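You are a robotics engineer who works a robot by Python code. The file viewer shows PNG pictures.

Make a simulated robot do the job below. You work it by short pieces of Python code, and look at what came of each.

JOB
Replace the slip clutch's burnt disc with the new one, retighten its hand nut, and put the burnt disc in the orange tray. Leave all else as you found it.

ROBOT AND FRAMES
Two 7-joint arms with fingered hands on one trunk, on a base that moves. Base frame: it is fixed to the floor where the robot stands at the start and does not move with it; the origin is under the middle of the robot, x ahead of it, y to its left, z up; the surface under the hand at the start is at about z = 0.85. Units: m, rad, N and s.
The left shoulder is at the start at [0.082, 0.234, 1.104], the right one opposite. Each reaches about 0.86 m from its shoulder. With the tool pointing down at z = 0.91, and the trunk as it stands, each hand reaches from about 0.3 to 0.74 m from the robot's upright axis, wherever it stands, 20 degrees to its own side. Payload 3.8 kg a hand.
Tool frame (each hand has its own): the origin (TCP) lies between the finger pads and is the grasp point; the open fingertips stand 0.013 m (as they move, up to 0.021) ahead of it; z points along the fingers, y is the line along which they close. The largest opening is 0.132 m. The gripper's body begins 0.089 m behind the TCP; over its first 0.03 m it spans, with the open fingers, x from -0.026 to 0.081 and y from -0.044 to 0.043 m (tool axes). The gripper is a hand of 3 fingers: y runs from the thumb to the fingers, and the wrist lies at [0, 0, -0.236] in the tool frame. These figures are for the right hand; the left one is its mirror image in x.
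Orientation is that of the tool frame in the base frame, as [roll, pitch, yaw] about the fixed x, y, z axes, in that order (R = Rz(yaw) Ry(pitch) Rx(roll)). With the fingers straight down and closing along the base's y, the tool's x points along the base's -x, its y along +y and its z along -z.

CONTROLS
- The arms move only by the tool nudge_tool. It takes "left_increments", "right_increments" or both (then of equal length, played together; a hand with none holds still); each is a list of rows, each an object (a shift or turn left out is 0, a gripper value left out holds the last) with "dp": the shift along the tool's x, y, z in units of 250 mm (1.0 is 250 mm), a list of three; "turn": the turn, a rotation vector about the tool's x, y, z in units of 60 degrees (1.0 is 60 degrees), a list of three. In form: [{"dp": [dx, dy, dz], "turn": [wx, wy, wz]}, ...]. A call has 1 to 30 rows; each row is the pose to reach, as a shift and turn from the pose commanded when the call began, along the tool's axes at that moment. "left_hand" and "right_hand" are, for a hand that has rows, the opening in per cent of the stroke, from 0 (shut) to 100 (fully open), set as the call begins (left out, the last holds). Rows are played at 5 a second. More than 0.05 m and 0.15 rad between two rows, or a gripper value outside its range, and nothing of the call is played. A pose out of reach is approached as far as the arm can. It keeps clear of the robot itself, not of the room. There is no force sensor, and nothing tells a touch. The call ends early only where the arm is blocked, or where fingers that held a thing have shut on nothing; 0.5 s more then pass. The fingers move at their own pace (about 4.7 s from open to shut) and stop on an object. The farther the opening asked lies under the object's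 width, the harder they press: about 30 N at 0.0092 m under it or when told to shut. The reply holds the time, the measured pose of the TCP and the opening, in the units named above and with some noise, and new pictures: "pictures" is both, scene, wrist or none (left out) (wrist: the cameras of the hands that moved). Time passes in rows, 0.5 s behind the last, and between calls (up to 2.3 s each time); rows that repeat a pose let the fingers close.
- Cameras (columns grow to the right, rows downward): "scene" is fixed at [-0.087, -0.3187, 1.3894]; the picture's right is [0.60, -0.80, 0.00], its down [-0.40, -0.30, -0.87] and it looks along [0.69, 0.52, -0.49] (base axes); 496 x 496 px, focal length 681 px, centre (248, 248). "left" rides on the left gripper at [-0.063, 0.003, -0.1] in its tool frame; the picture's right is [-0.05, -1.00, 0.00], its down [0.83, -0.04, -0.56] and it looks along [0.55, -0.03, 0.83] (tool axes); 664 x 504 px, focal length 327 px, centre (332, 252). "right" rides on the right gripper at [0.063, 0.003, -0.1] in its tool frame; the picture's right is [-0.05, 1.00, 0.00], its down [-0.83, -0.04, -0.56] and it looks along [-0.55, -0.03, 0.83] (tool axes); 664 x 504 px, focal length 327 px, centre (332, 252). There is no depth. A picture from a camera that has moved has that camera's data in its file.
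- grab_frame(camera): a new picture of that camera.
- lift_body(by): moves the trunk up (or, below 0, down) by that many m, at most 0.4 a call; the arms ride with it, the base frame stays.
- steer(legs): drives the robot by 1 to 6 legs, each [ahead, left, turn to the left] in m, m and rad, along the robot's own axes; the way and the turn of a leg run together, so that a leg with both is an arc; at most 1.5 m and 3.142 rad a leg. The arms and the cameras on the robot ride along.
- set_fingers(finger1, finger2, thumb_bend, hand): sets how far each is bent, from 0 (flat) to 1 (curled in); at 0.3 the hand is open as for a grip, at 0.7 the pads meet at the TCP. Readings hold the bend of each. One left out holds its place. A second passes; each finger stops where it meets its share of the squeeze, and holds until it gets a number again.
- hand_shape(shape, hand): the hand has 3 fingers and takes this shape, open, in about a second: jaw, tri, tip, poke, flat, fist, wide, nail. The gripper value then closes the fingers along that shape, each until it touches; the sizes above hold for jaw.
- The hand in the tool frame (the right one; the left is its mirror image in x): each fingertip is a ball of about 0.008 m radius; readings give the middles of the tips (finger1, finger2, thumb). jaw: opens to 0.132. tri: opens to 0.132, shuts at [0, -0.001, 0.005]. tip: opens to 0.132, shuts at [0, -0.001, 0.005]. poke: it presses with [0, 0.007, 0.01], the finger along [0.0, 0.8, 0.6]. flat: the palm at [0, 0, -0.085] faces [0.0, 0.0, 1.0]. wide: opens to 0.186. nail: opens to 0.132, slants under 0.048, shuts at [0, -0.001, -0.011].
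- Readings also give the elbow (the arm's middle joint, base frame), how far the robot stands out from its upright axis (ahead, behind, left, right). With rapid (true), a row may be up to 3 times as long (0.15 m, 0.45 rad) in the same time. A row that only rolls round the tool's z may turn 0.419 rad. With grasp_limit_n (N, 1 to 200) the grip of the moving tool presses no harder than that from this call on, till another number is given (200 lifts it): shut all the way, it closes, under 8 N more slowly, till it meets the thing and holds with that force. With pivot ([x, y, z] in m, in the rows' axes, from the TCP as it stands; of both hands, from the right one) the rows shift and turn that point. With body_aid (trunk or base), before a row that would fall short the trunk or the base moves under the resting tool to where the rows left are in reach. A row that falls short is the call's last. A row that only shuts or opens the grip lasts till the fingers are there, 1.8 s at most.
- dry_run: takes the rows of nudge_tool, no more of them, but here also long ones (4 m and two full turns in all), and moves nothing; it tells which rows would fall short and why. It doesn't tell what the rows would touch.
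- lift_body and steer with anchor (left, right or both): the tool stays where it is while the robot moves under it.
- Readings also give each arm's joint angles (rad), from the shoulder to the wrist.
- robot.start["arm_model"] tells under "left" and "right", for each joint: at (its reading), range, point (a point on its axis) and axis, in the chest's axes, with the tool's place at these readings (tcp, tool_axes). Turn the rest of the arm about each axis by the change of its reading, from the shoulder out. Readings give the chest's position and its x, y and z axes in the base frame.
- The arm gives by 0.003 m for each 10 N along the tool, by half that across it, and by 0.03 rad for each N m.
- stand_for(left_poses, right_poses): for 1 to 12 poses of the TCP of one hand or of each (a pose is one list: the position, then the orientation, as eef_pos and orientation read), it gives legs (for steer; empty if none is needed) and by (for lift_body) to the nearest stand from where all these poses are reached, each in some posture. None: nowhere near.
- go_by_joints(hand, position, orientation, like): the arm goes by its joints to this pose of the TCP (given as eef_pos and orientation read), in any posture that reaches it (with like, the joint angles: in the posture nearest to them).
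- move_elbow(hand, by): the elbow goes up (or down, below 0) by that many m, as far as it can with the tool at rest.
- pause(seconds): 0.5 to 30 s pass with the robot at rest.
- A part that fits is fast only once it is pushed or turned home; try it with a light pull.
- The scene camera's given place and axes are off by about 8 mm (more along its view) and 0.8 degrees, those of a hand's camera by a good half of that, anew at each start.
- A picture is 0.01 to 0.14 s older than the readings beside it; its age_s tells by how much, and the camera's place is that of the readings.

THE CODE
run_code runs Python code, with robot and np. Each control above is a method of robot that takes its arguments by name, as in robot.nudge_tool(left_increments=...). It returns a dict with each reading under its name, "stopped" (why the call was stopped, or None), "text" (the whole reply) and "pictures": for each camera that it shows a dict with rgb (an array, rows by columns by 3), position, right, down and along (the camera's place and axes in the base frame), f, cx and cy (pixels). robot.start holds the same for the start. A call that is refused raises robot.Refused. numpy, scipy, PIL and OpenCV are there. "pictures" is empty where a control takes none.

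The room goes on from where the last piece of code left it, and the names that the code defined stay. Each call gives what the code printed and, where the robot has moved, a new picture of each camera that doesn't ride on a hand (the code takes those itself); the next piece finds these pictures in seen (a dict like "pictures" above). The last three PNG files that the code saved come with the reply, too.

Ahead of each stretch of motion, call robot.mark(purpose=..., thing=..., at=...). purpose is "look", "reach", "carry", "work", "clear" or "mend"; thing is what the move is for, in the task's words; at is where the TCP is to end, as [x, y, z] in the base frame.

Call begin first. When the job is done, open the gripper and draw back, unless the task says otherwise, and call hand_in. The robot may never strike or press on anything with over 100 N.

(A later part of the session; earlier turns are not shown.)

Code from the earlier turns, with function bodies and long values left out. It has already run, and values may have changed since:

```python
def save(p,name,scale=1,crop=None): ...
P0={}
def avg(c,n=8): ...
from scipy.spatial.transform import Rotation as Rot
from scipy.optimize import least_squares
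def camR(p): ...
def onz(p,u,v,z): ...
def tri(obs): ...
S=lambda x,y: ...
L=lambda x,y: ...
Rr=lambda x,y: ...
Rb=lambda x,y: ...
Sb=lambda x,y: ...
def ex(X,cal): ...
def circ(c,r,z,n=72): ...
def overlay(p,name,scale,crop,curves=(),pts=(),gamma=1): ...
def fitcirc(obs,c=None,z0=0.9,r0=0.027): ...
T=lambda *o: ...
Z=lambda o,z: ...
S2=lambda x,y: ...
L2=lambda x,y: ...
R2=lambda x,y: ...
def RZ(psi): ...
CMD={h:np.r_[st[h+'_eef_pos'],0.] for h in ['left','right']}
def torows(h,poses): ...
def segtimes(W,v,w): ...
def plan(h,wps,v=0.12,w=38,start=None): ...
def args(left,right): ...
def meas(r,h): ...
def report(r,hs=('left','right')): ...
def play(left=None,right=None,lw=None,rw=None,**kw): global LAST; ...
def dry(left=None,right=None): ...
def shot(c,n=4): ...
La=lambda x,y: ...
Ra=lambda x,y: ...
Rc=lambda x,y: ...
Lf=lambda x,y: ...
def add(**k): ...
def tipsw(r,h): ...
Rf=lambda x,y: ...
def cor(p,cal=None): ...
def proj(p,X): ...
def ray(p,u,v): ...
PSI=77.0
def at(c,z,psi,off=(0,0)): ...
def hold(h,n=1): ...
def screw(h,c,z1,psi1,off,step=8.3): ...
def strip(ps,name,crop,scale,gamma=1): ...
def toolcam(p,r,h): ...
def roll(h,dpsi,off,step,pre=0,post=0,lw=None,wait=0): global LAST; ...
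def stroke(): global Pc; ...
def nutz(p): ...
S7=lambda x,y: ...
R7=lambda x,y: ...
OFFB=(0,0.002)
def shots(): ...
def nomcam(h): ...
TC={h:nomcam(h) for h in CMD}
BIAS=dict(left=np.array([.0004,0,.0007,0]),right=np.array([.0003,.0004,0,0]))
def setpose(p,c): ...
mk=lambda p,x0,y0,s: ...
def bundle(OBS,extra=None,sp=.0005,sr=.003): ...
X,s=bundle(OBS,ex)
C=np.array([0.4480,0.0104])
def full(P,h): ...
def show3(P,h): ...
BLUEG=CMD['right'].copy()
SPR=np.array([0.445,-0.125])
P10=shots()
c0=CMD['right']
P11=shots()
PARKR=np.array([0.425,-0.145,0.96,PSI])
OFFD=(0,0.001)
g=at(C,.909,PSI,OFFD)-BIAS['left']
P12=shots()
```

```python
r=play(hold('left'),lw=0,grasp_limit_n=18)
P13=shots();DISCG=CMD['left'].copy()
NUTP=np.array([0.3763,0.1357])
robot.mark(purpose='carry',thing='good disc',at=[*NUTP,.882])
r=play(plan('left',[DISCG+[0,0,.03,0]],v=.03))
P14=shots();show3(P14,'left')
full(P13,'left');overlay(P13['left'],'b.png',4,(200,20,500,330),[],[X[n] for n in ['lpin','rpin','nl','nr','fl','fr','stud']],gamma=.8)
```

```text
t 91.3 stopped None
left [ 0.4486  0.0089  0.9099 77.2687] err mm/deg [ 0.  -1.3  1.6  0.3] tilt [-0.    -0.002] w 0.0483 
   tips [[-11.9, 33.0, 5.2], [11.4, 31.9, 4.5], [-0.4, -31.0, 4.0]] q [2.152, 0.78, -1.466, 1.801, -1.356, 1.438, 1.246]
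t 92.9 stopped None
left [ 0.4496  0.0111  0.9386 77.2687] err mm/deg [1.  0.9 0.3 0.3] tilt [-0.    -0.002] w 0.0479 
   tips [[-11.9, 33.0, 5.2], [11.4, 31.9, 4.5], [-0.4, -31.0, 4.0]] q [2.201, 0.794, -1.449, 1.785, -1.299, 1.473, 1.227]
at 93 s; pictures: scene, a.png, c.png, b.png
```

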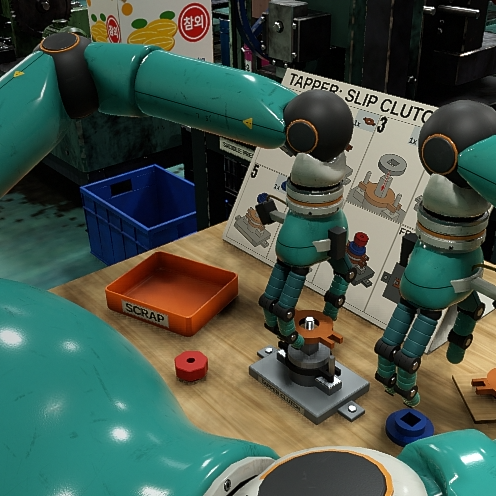

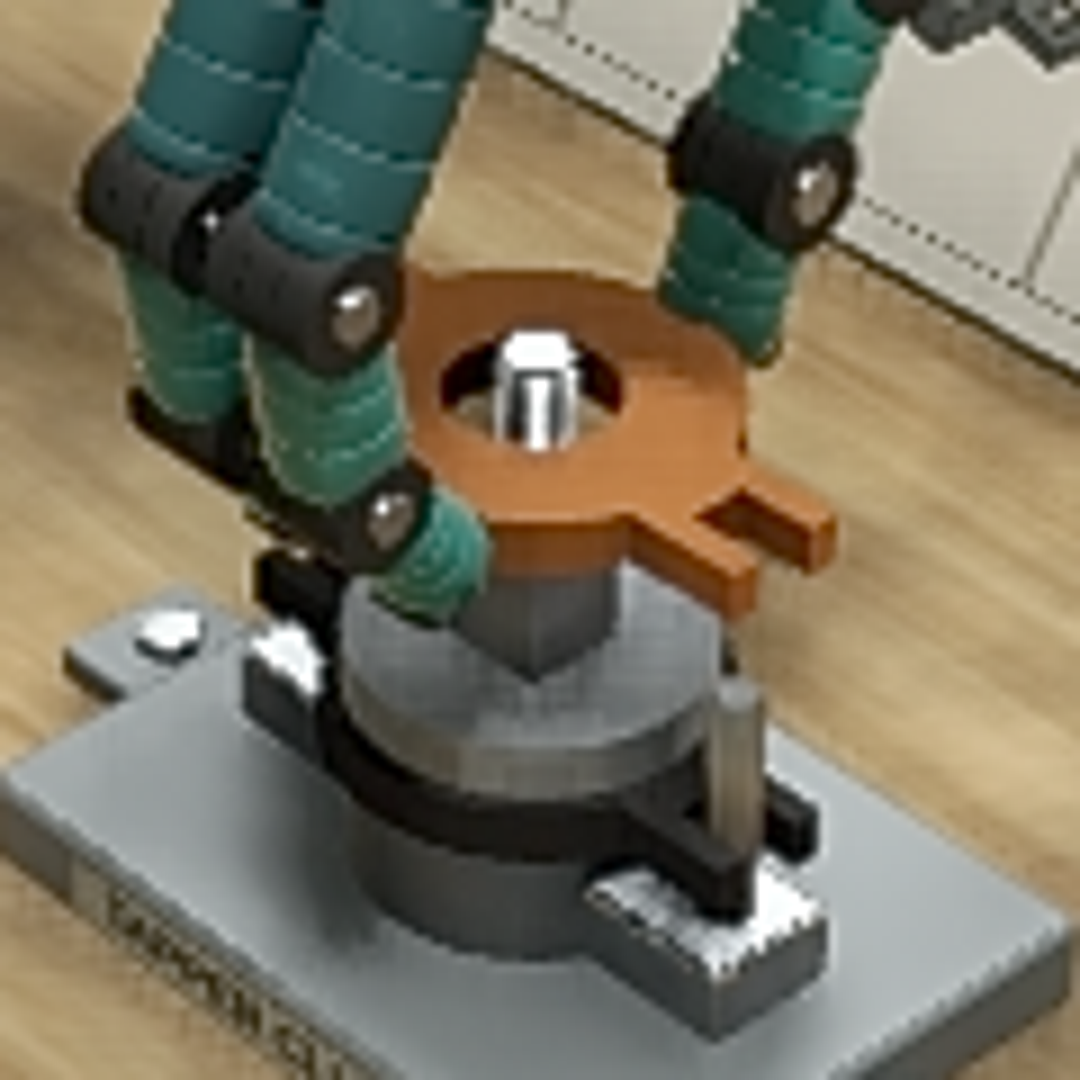

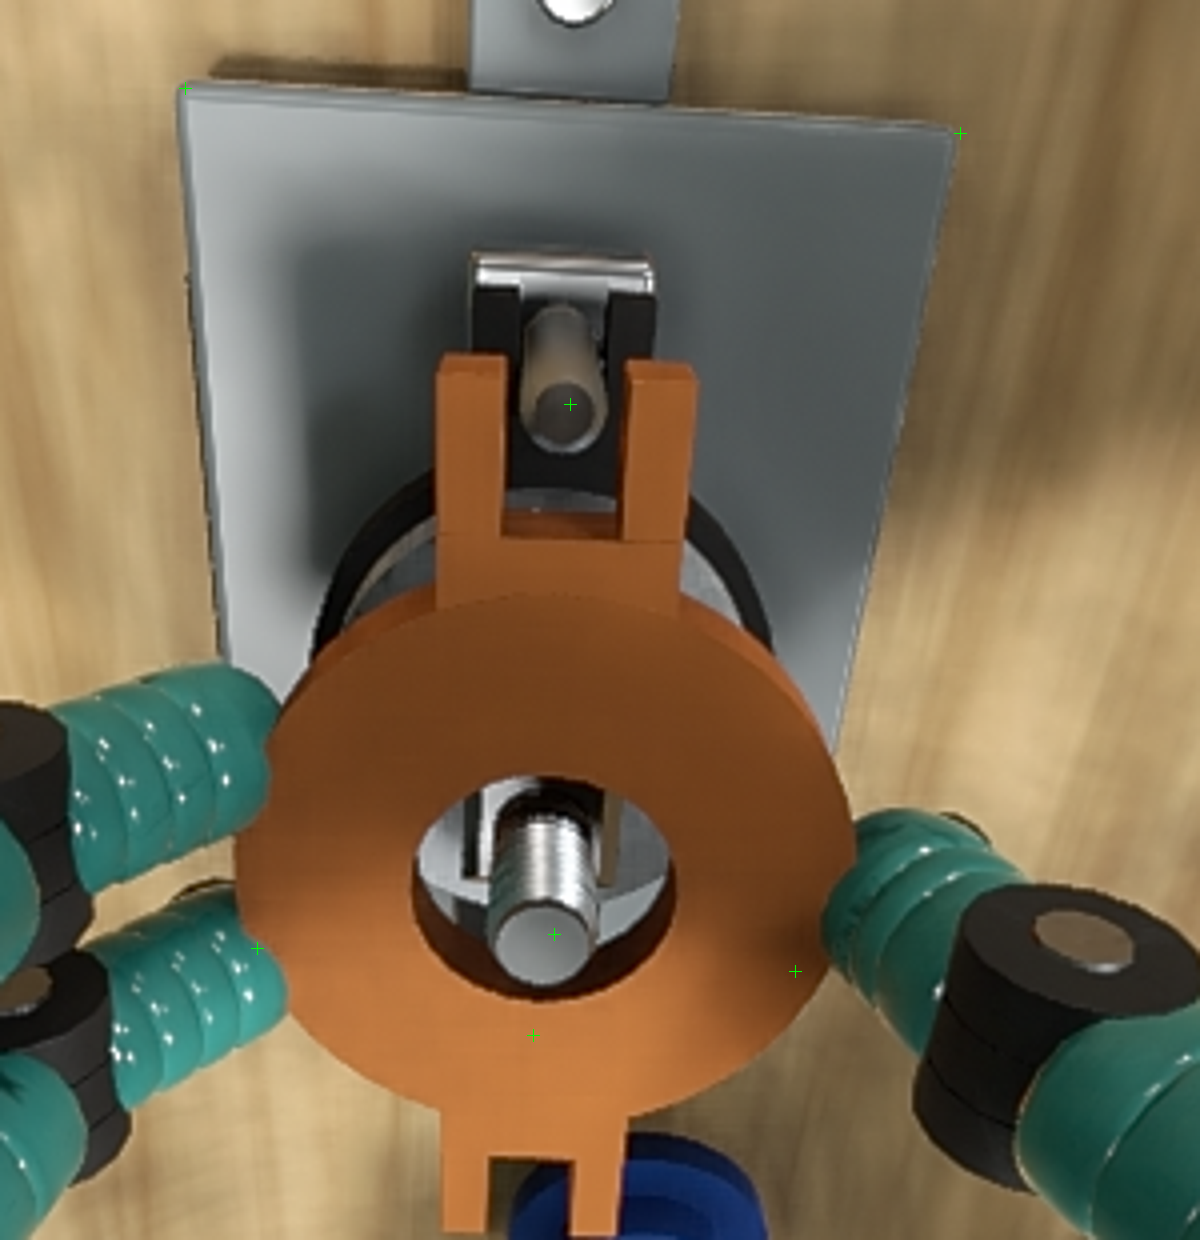

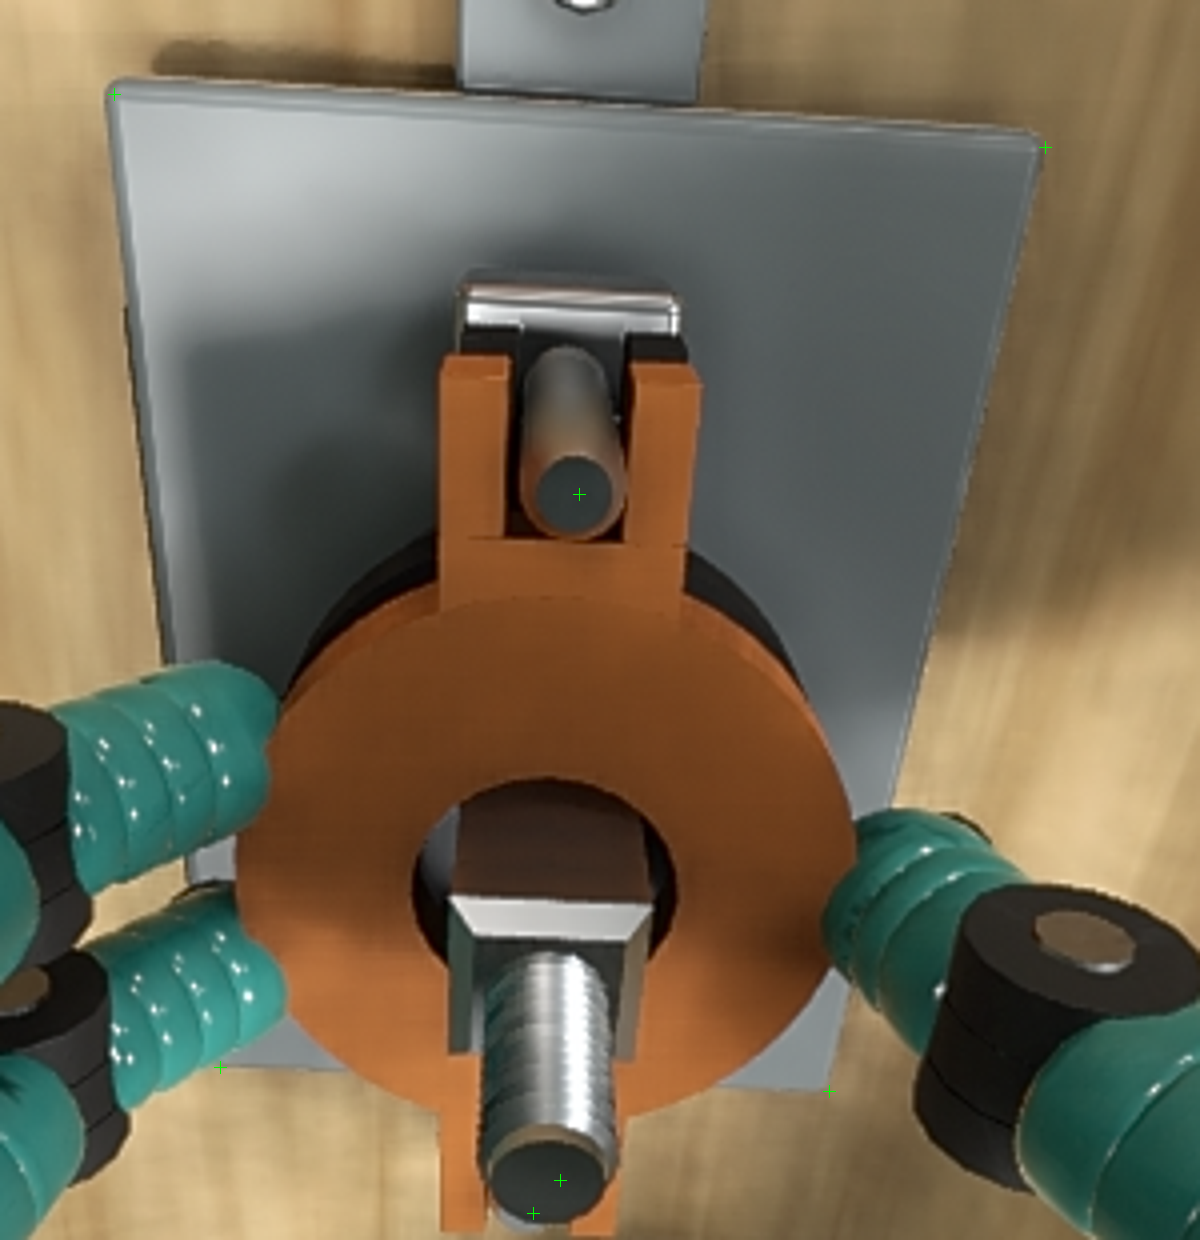

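```python
NUTP=np.array([0.3760,0.1355])
g=at(NUTP,.8818,PSI,(0,.0015))-BIAS['left'];c0=CMD['left']
robot.mark(purpose='carry',thing='good disc',at=list(g[:3]))
r=play(plan('left',[[*c0[:2],.97,PSI],[.425,.05,.973,PSI],[.385,.118,.94,PSI],[*g[:2],.895,PSI],g],v=[.06,.1,.12,.1,.025]))
P15=shots();DISCSET=CMD['left'].copy()
overlay(P15['scene'],'a.png',8,(130,300,260,410),[],gamma=.8)
overlay(P15['left'],'b.png',4,(200,20,500,330),[],gamma=.8)
overlay(P15['scene'],'c.png',10,(265,300,355,400),[circ(C,.025,.9006),circ(C,.028,.8926)],gamma=.6)
```

```text
t 96.3 stopped None
left [ 0.3778  0.1335  0.8826 77.2685] err mm/deg [ 0.7 -1.7  1.5  0.3] tilt [-0.002 -0.002] w 0.0479 
   tips [[-11.9, 33.0, 5.2], [11.4, 31.9, 4.5], [-0.4, -31.0, 4.0]] q [2.042, 1.194, -1.484, 2.286, -1.443, 1.372, 1.3]
at 96 s; pictures: scene, a.png, b.png, c.png
```

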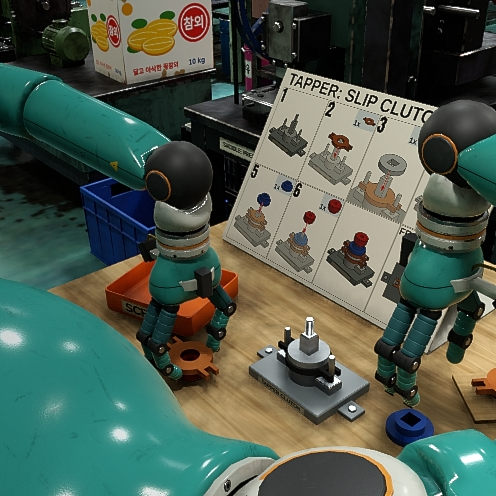

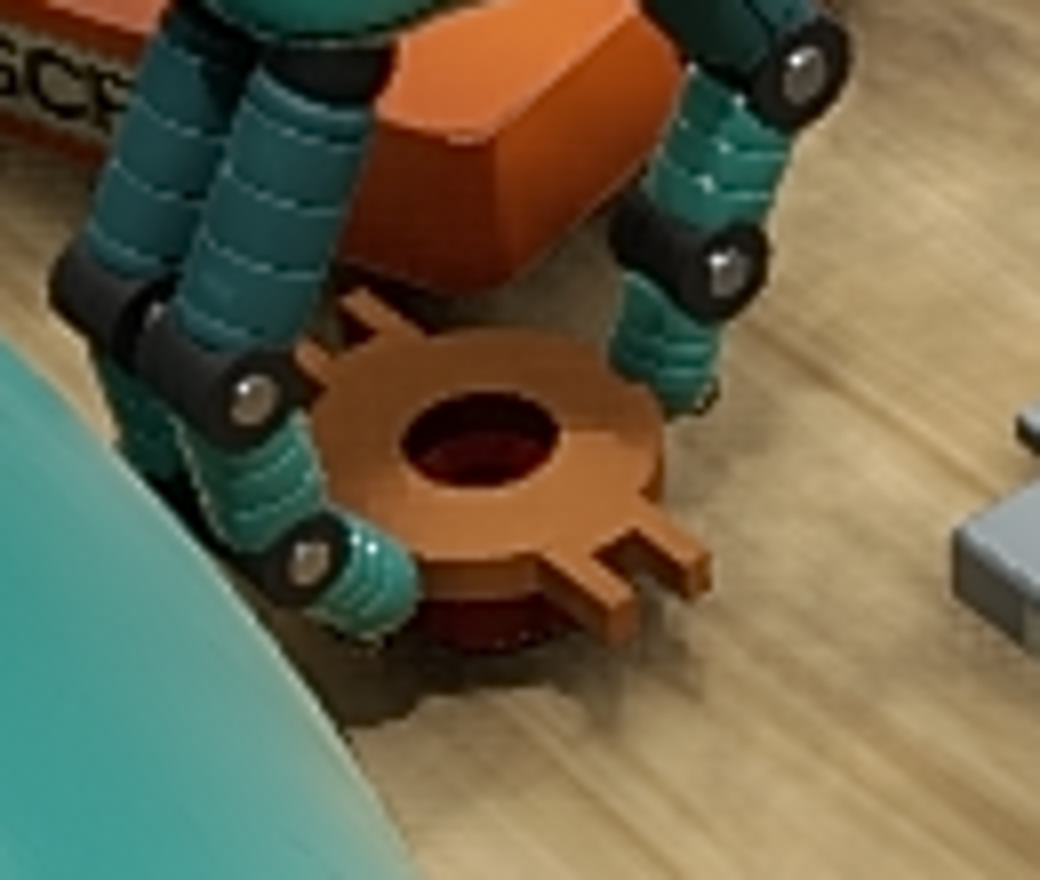

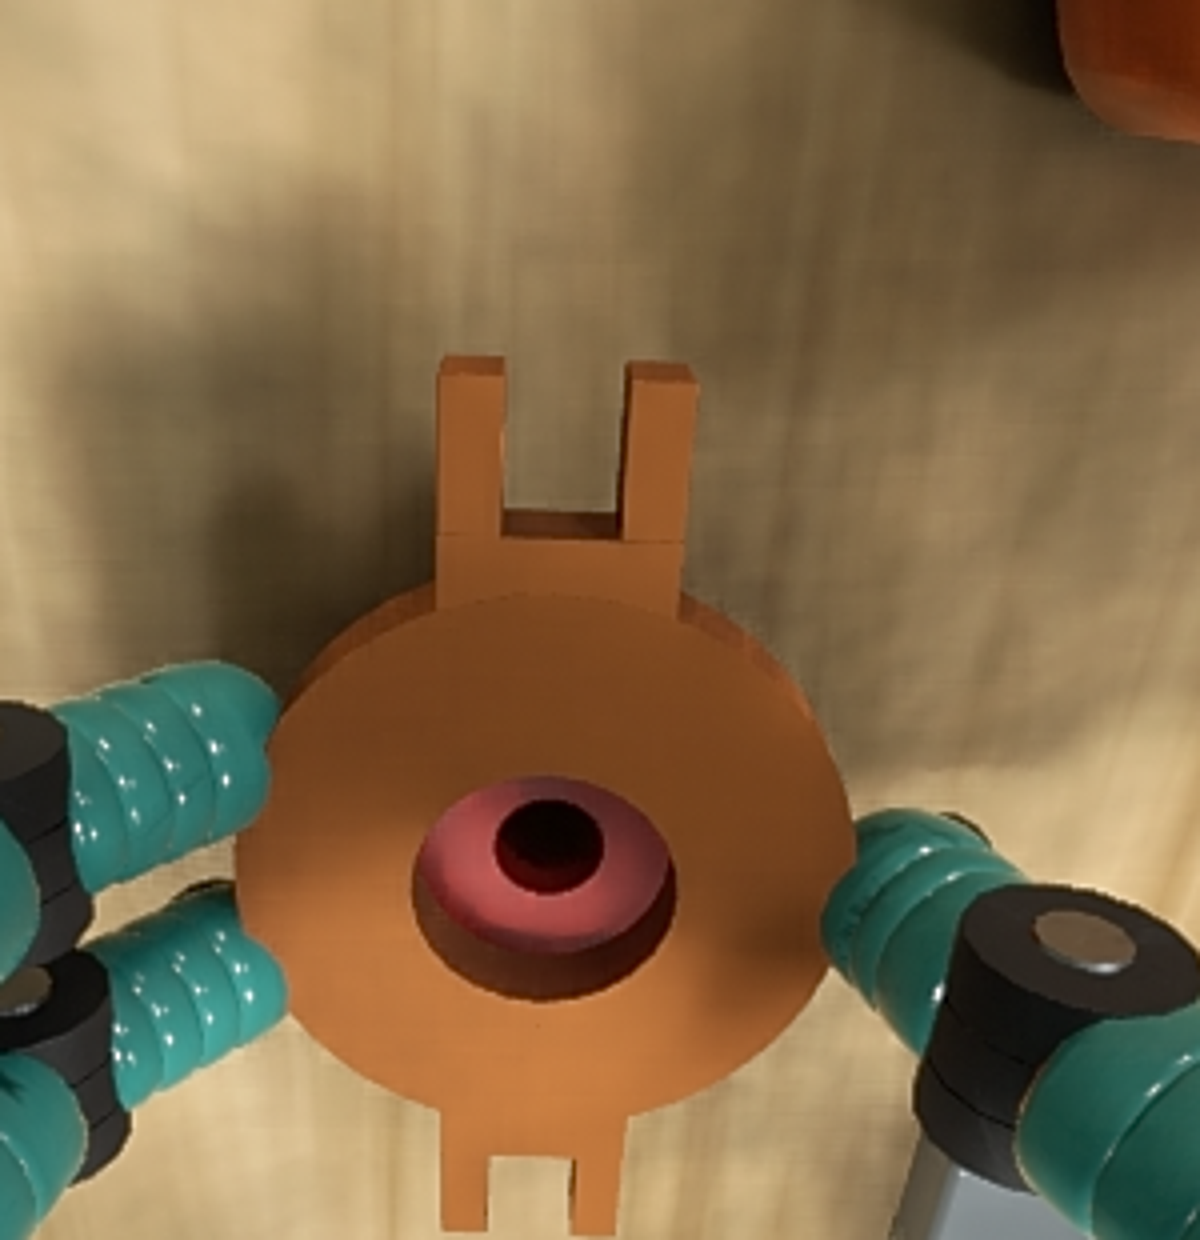

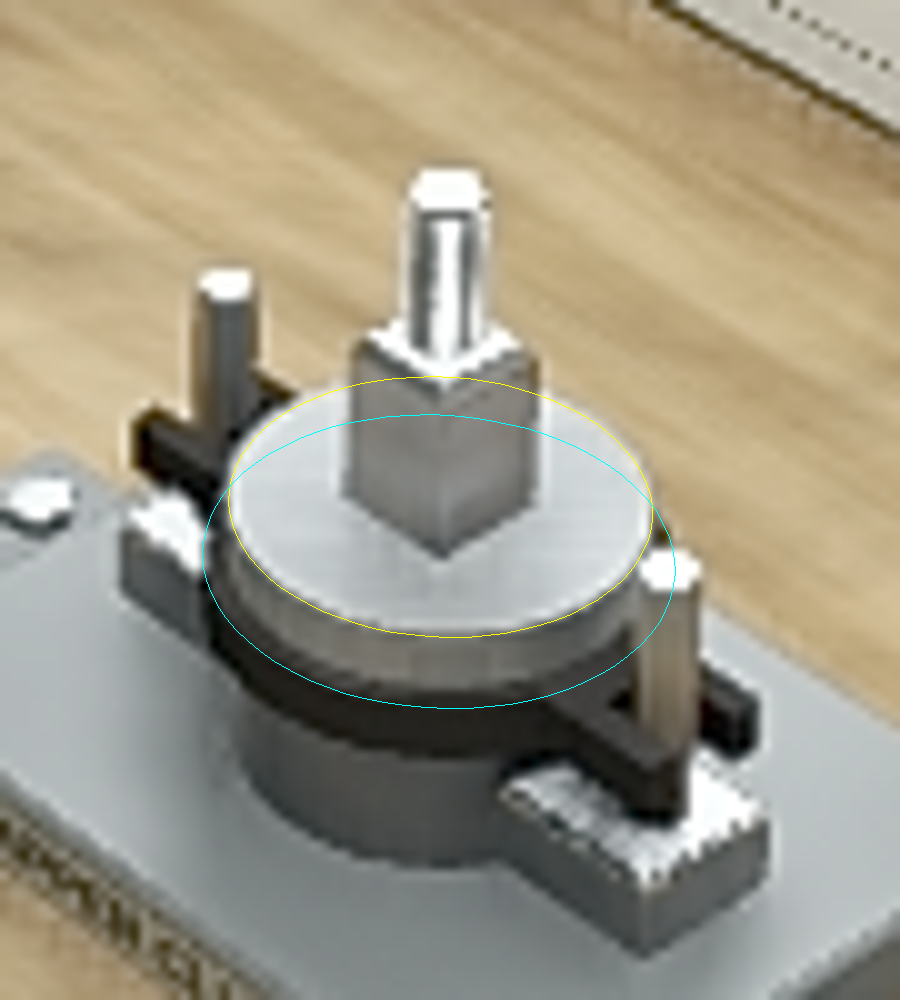

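```python
PARKL=np.array([0.41,0.16,0.96,PSI])
robot.mark(purpose='clear',thing='good disc',at=list(PARKL[:3]))
r=play(np.vstack([hold('left',3),plan('left',[[*CMD['left'][:2],.905,PSI],PARKL],v=[.07,.12])]),lw=0.072)
g=at(C,.9043,PSI,(0,.0012))-BIAS['right']
robot.mark(purpose='reach',thing='steel plate',at=list(g[:3]))
r=play(right=plan('right',[[.442,-.022,.972,PSI],[*g[:2],.95,PSI],g],v=[.15,.1,.06]))
P16=shots();show3(P16,'right')
```

```text
t 99.5 stopped None
left [ 0.4101  0.1608  0.9604 77.2685] err mm/deg [0.1 0.8 0.4 0.3] tilt [-0.002 -0.002] w 0.0711 
   tips [[-12.1, 44.0, 4.4], [11.5, 44.1, 5.0], [-0.5, -44.6, 3.6]] q [2.152, 1.29, -1.401, 2.145, -1.248, 1.511, 1.094]
t 102.2 stopped None
right [ 0.4474  0.0099  0.9034 77.0972] err mm/deg [-1.5  0.2 -0.9  0.1] tilt [-0.003  0.003] w 0.0686 
   tips [[11.2, 42.1, 5.6], [-12.1, 42.8, 5.2], [0.0, -43.0, 3.9]] q [1.944, 0.67, -1.204, 1.759, 1.621, -1.648, -1.401]
at 102 s; pictures: scene, a.png, b.png, c.png
```

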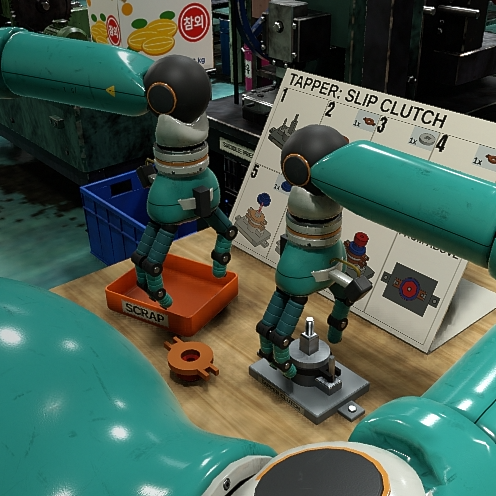

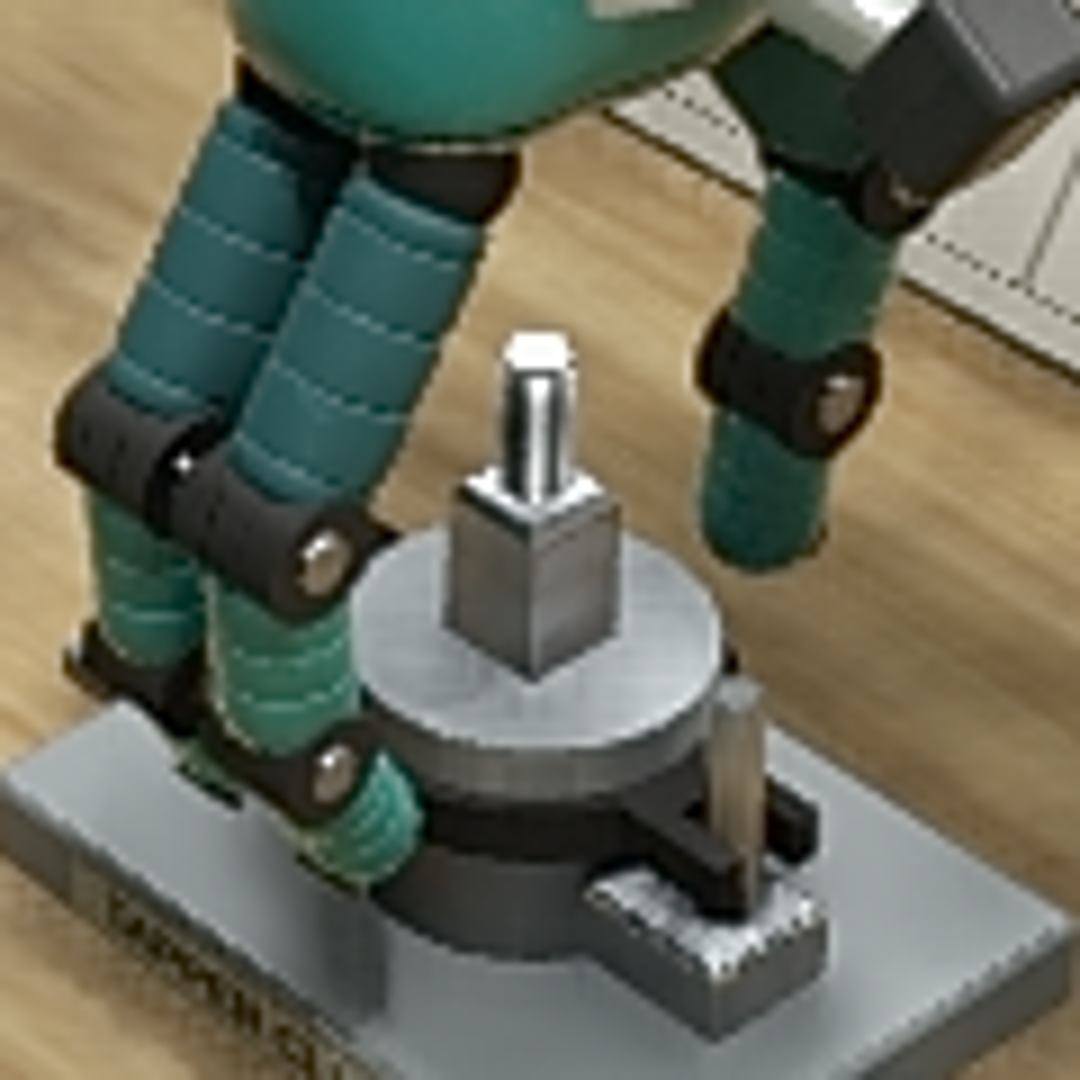

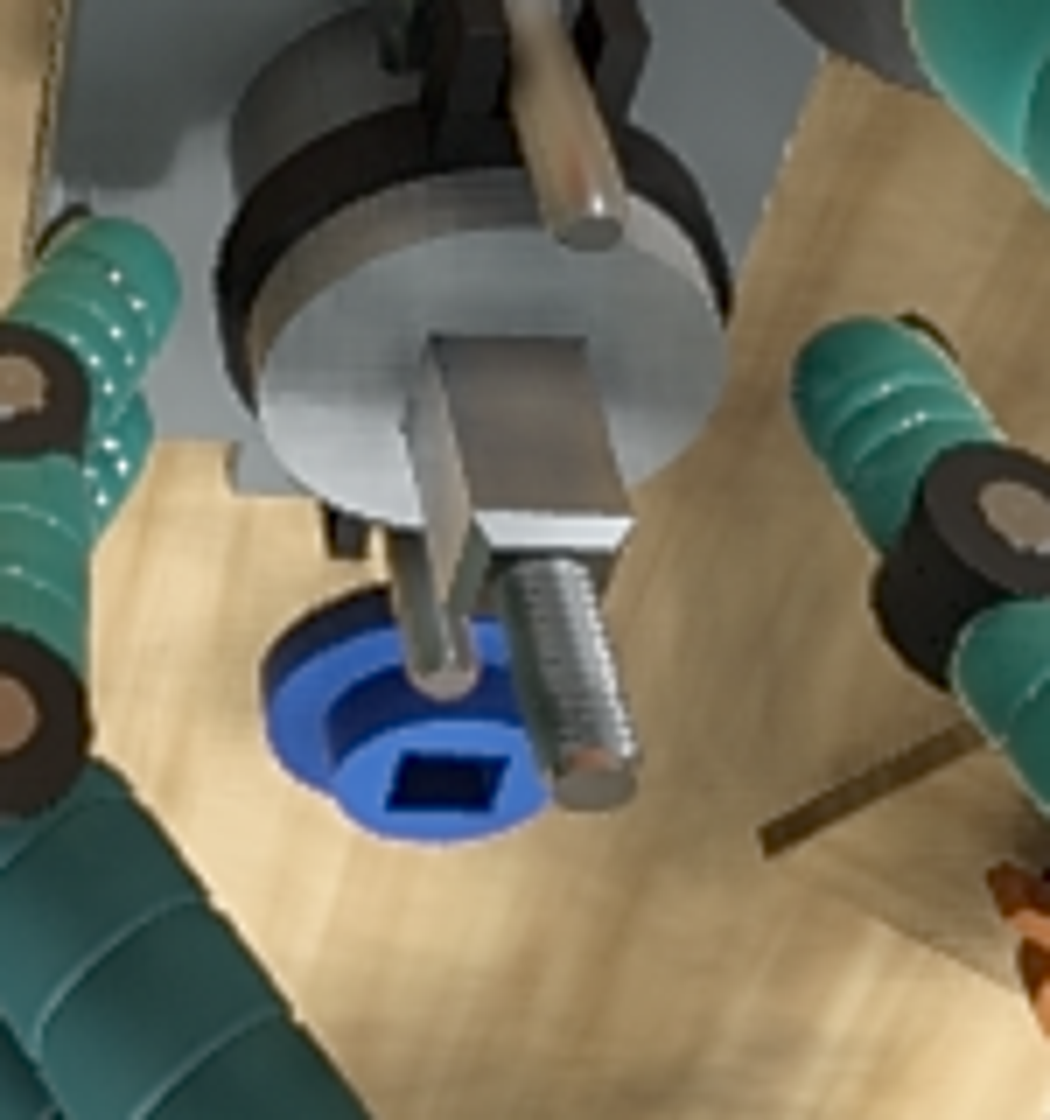

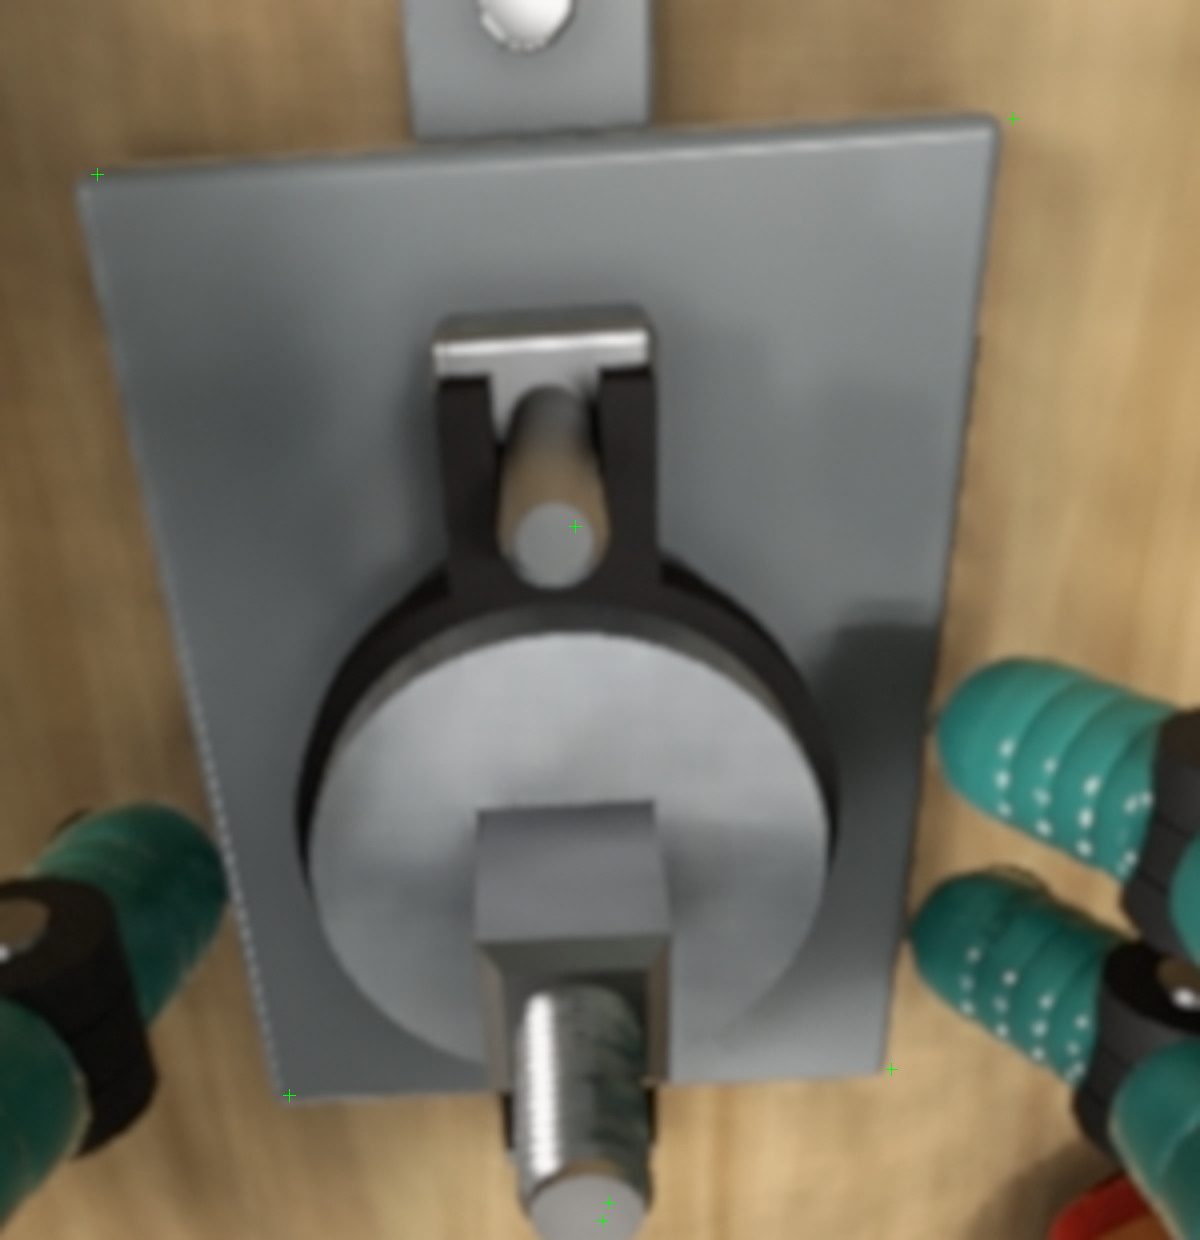

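```python
def camat(h,pos,R):
    t=cor(TC[h]);q=dict(t);q['position']=pos+R@t['position']
    for k in ['right','down','along']:q[k]=R@t[k]
    return q
def pnp(h,pts,c=None,x0=200,y0=20,s=4):
    c=(CMD[h] if c is None else c)
    W=np.array([X[n] for n in pts]);uv=np.array(list(pts.values()))/s+[x0,y0]
    pose=lambda x:(c[:3]+x[:3],Rot.from_rotvec(x[3:]).as_matrix()@RZ(c[3]))
    f=lambda x:np.r_[(proj(camat(h,*pose(x)),W)-uv).ravel()/.5,x[:3]/.003,x[3:]/.004]
    r=least_squares(f,np.zeros(6),x_scale=.001)
    print('true-cmd mm',np.round(r.x[:3]*1000,1),'rot deg',np.degrees(r.x[3:]).round(2),'res',(r.fun[:-6]*.5).round(1))
    return pose(r.x)
ps=pnp('right',dict(rpin=(554,546),fr=(77,187),nr=(1001,127),fl=(278,1107),nl=(882,1077),stud=(587,1220)))
print('axis in tool',ps[1].T@(np.r_[C,.8966]-ps[0]))
ps=pnp('right',dict(rpin=(572,443),fr=(157,153),nr=(950,105),lpin=(593,1062),stud=(599,990)),c=BLUEG-[0,0,.001,0])
ps=pnp('left',dict(lpin=(579,494),nl=(108,92),fl=(1047,145),nr=(214,1068),fr=(830,1092),stud=(553,1183)),c=DISCG)
b16=mk(P16['left'],*(proj(cor(P16['left']),[*C,.915])[0].astype(int)-[75,70]),7);s16=mk(P0['scene'],250,280,9)
print(T(b16(858,382),s16(760,513)),T(b16(594,785),s16(537,350)))
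```

```text
true-cmd mm [-1.4 -0.  -1.1] rot deg [ 0.08 -0.01 -0.09] res [ 0.  -0.7  0.4 -0.2 -0.8  0.3  0.2 -0.5  0.1  0.2  0.1  0.7]
axis in tool [-0.0008 -0.0004  0.0066]
true-cmd mm [-0.1  0.5  0.4] rot deg [ 0.37 -0.    0.1 ] res [-0.2 -0.2  0.6 -0.3 -0.6 -0.1  0.5  1.  -0.2 -0.3]
true-cmd mm [ 0.7 -0.3  0.1] rot deg [-0.02  0.06  0.06] res [-0.8 -0.3  0.3 -0.3 -0.2  0.1  0.6 -0.1 -0.5  0.3  0.6  0.3]
(array([0.4878, 0.0002, 0.8995]), [array([1.6, 1.1]), array([-0.6,  0.8])]) (array([0.4471, 0.0106, 0.9459]), [array([0.6, 0.5]), array([-0.2,  0.3])])
at 102 s; pictures: none, as the robot has not moved
```

```python
g=CMD['right']+np.r_[RZ(PSI)@[-.0007,-.0014,-.0008],0]
robot.mark(purpose='reach',thing='steel plate',at=list(g[:3]))
r=play(right=np.array([g]*5),rw=0,grasp_limit_n=12)
P17=shots();STEELG=CMD['right'].copy();show3(P17,'right')
```

```text
t 103.7 stopped None
right [ 0.449   0.0103  0.9069 77.0971] err mm/deg [-1.4  0.2  1.8  0.1] tilt [-0.002  0.003] w 0.043 
   tips [[12.4, 29.7, 6.0], [-11.6, 29.9, 5.3], [-0.4, -30.0, 4.3]] q [1.948, 0.668, -1.203, 1.751, 1.623, -1.649, -1.408]
at 104 s; pictures: scene, a.png, b.png, c.png
```

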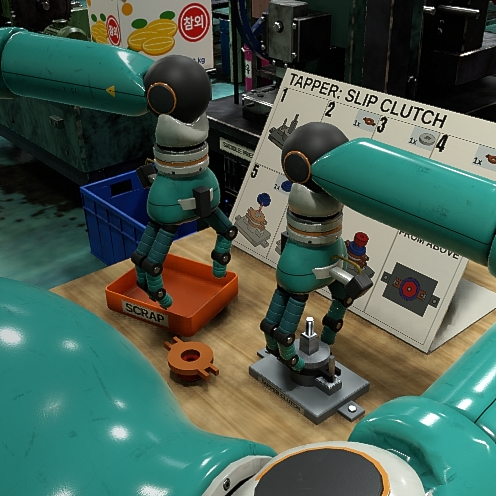

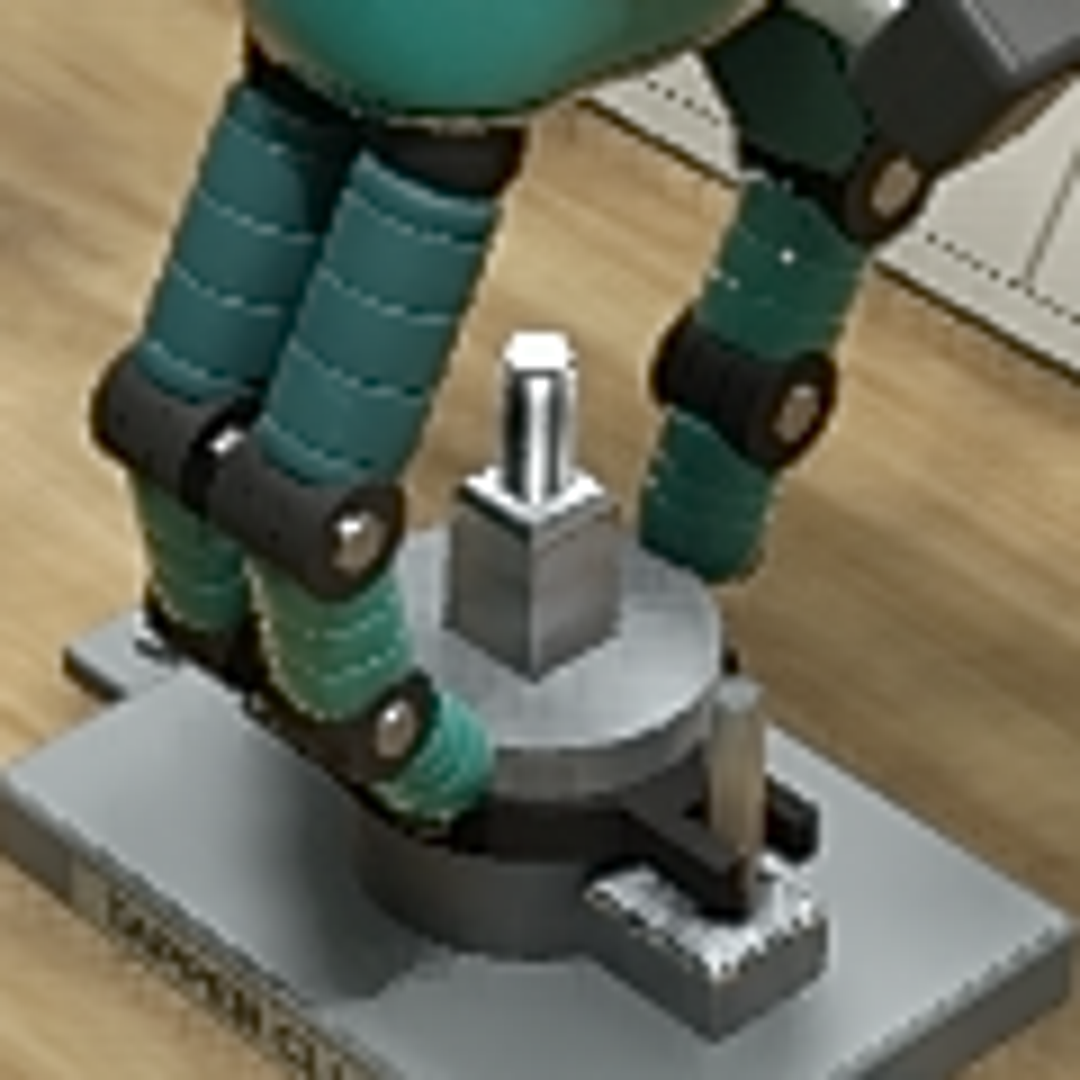

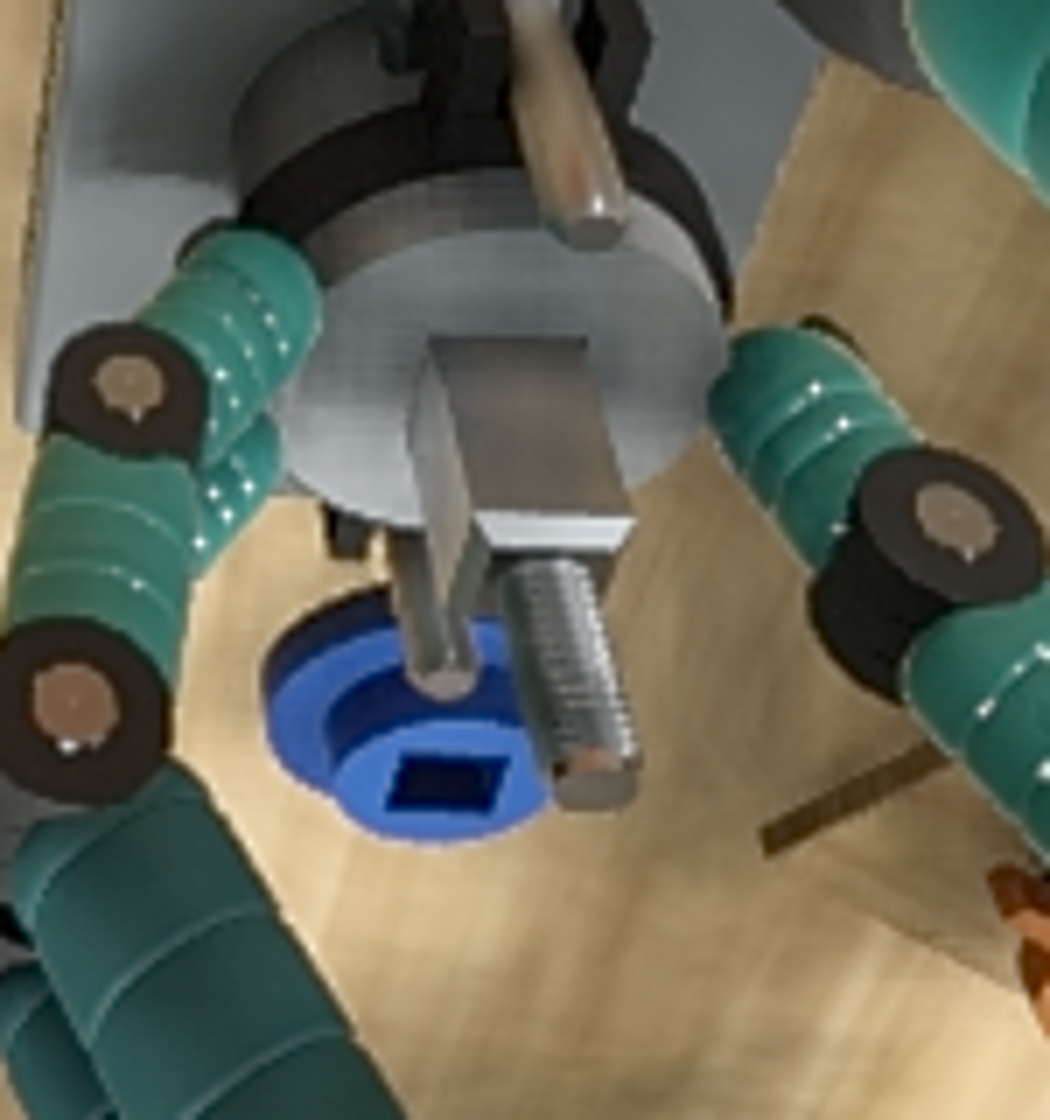

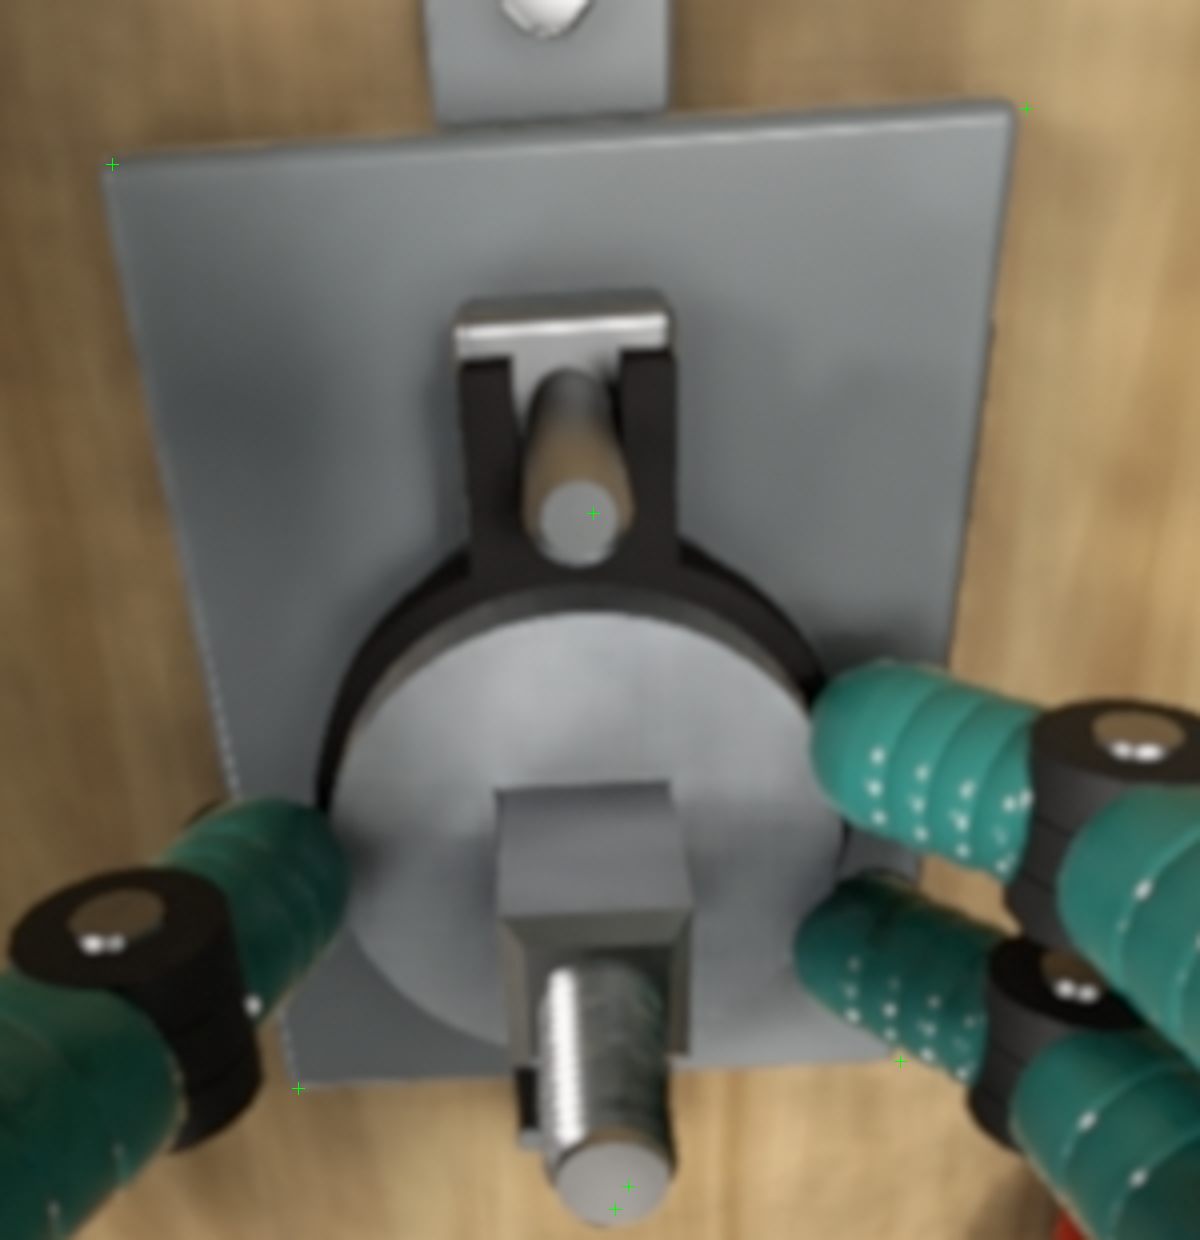

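```python
ps=pnp('right',dict(rpin=(579,524),fr=(101,172),nr=(1018,113),fl=(295,1092),stud=(612,1184)))
print('axis in tool',ps[1].T@(np.r_[C,.9006]-ps[0]))
robot.mark(purpose='carry',thing='steel plate',at=[*SPR,.882])
r=play(right=plan('right',[STEELG+[0,0,.012,0]],v=.02))
P18=shots();show3(P18,'right')
```

```text
true-cmd mm [-0.8  0.1  0.3] rot deg [-0.   -0.12 -0.13] res [-0.  -1.1  0.8  0.  -0.9  0.2 -0.1 -0.6  0.2  1.2]
axis in tool [0.0002 0.0016 0.0048]
t 104.8 stopped None
right [ 0.4497  0.0093  0.9167 77.0972] err mm/deg [-0.7 -0.8 -0.4  0.1] tilt [-0.003  0.003] w 0.0342 
   tips [[12.3, 25.2, 5.1], [-11.9, 25.2, 4.7], [0.1, -22.8, 3.0]] q [1.962, 0.672, -1.189, 1.747, 1.641, -1.667, -1.408]
at 105 s; pictures: scene, a.png, b.png, c.png
```

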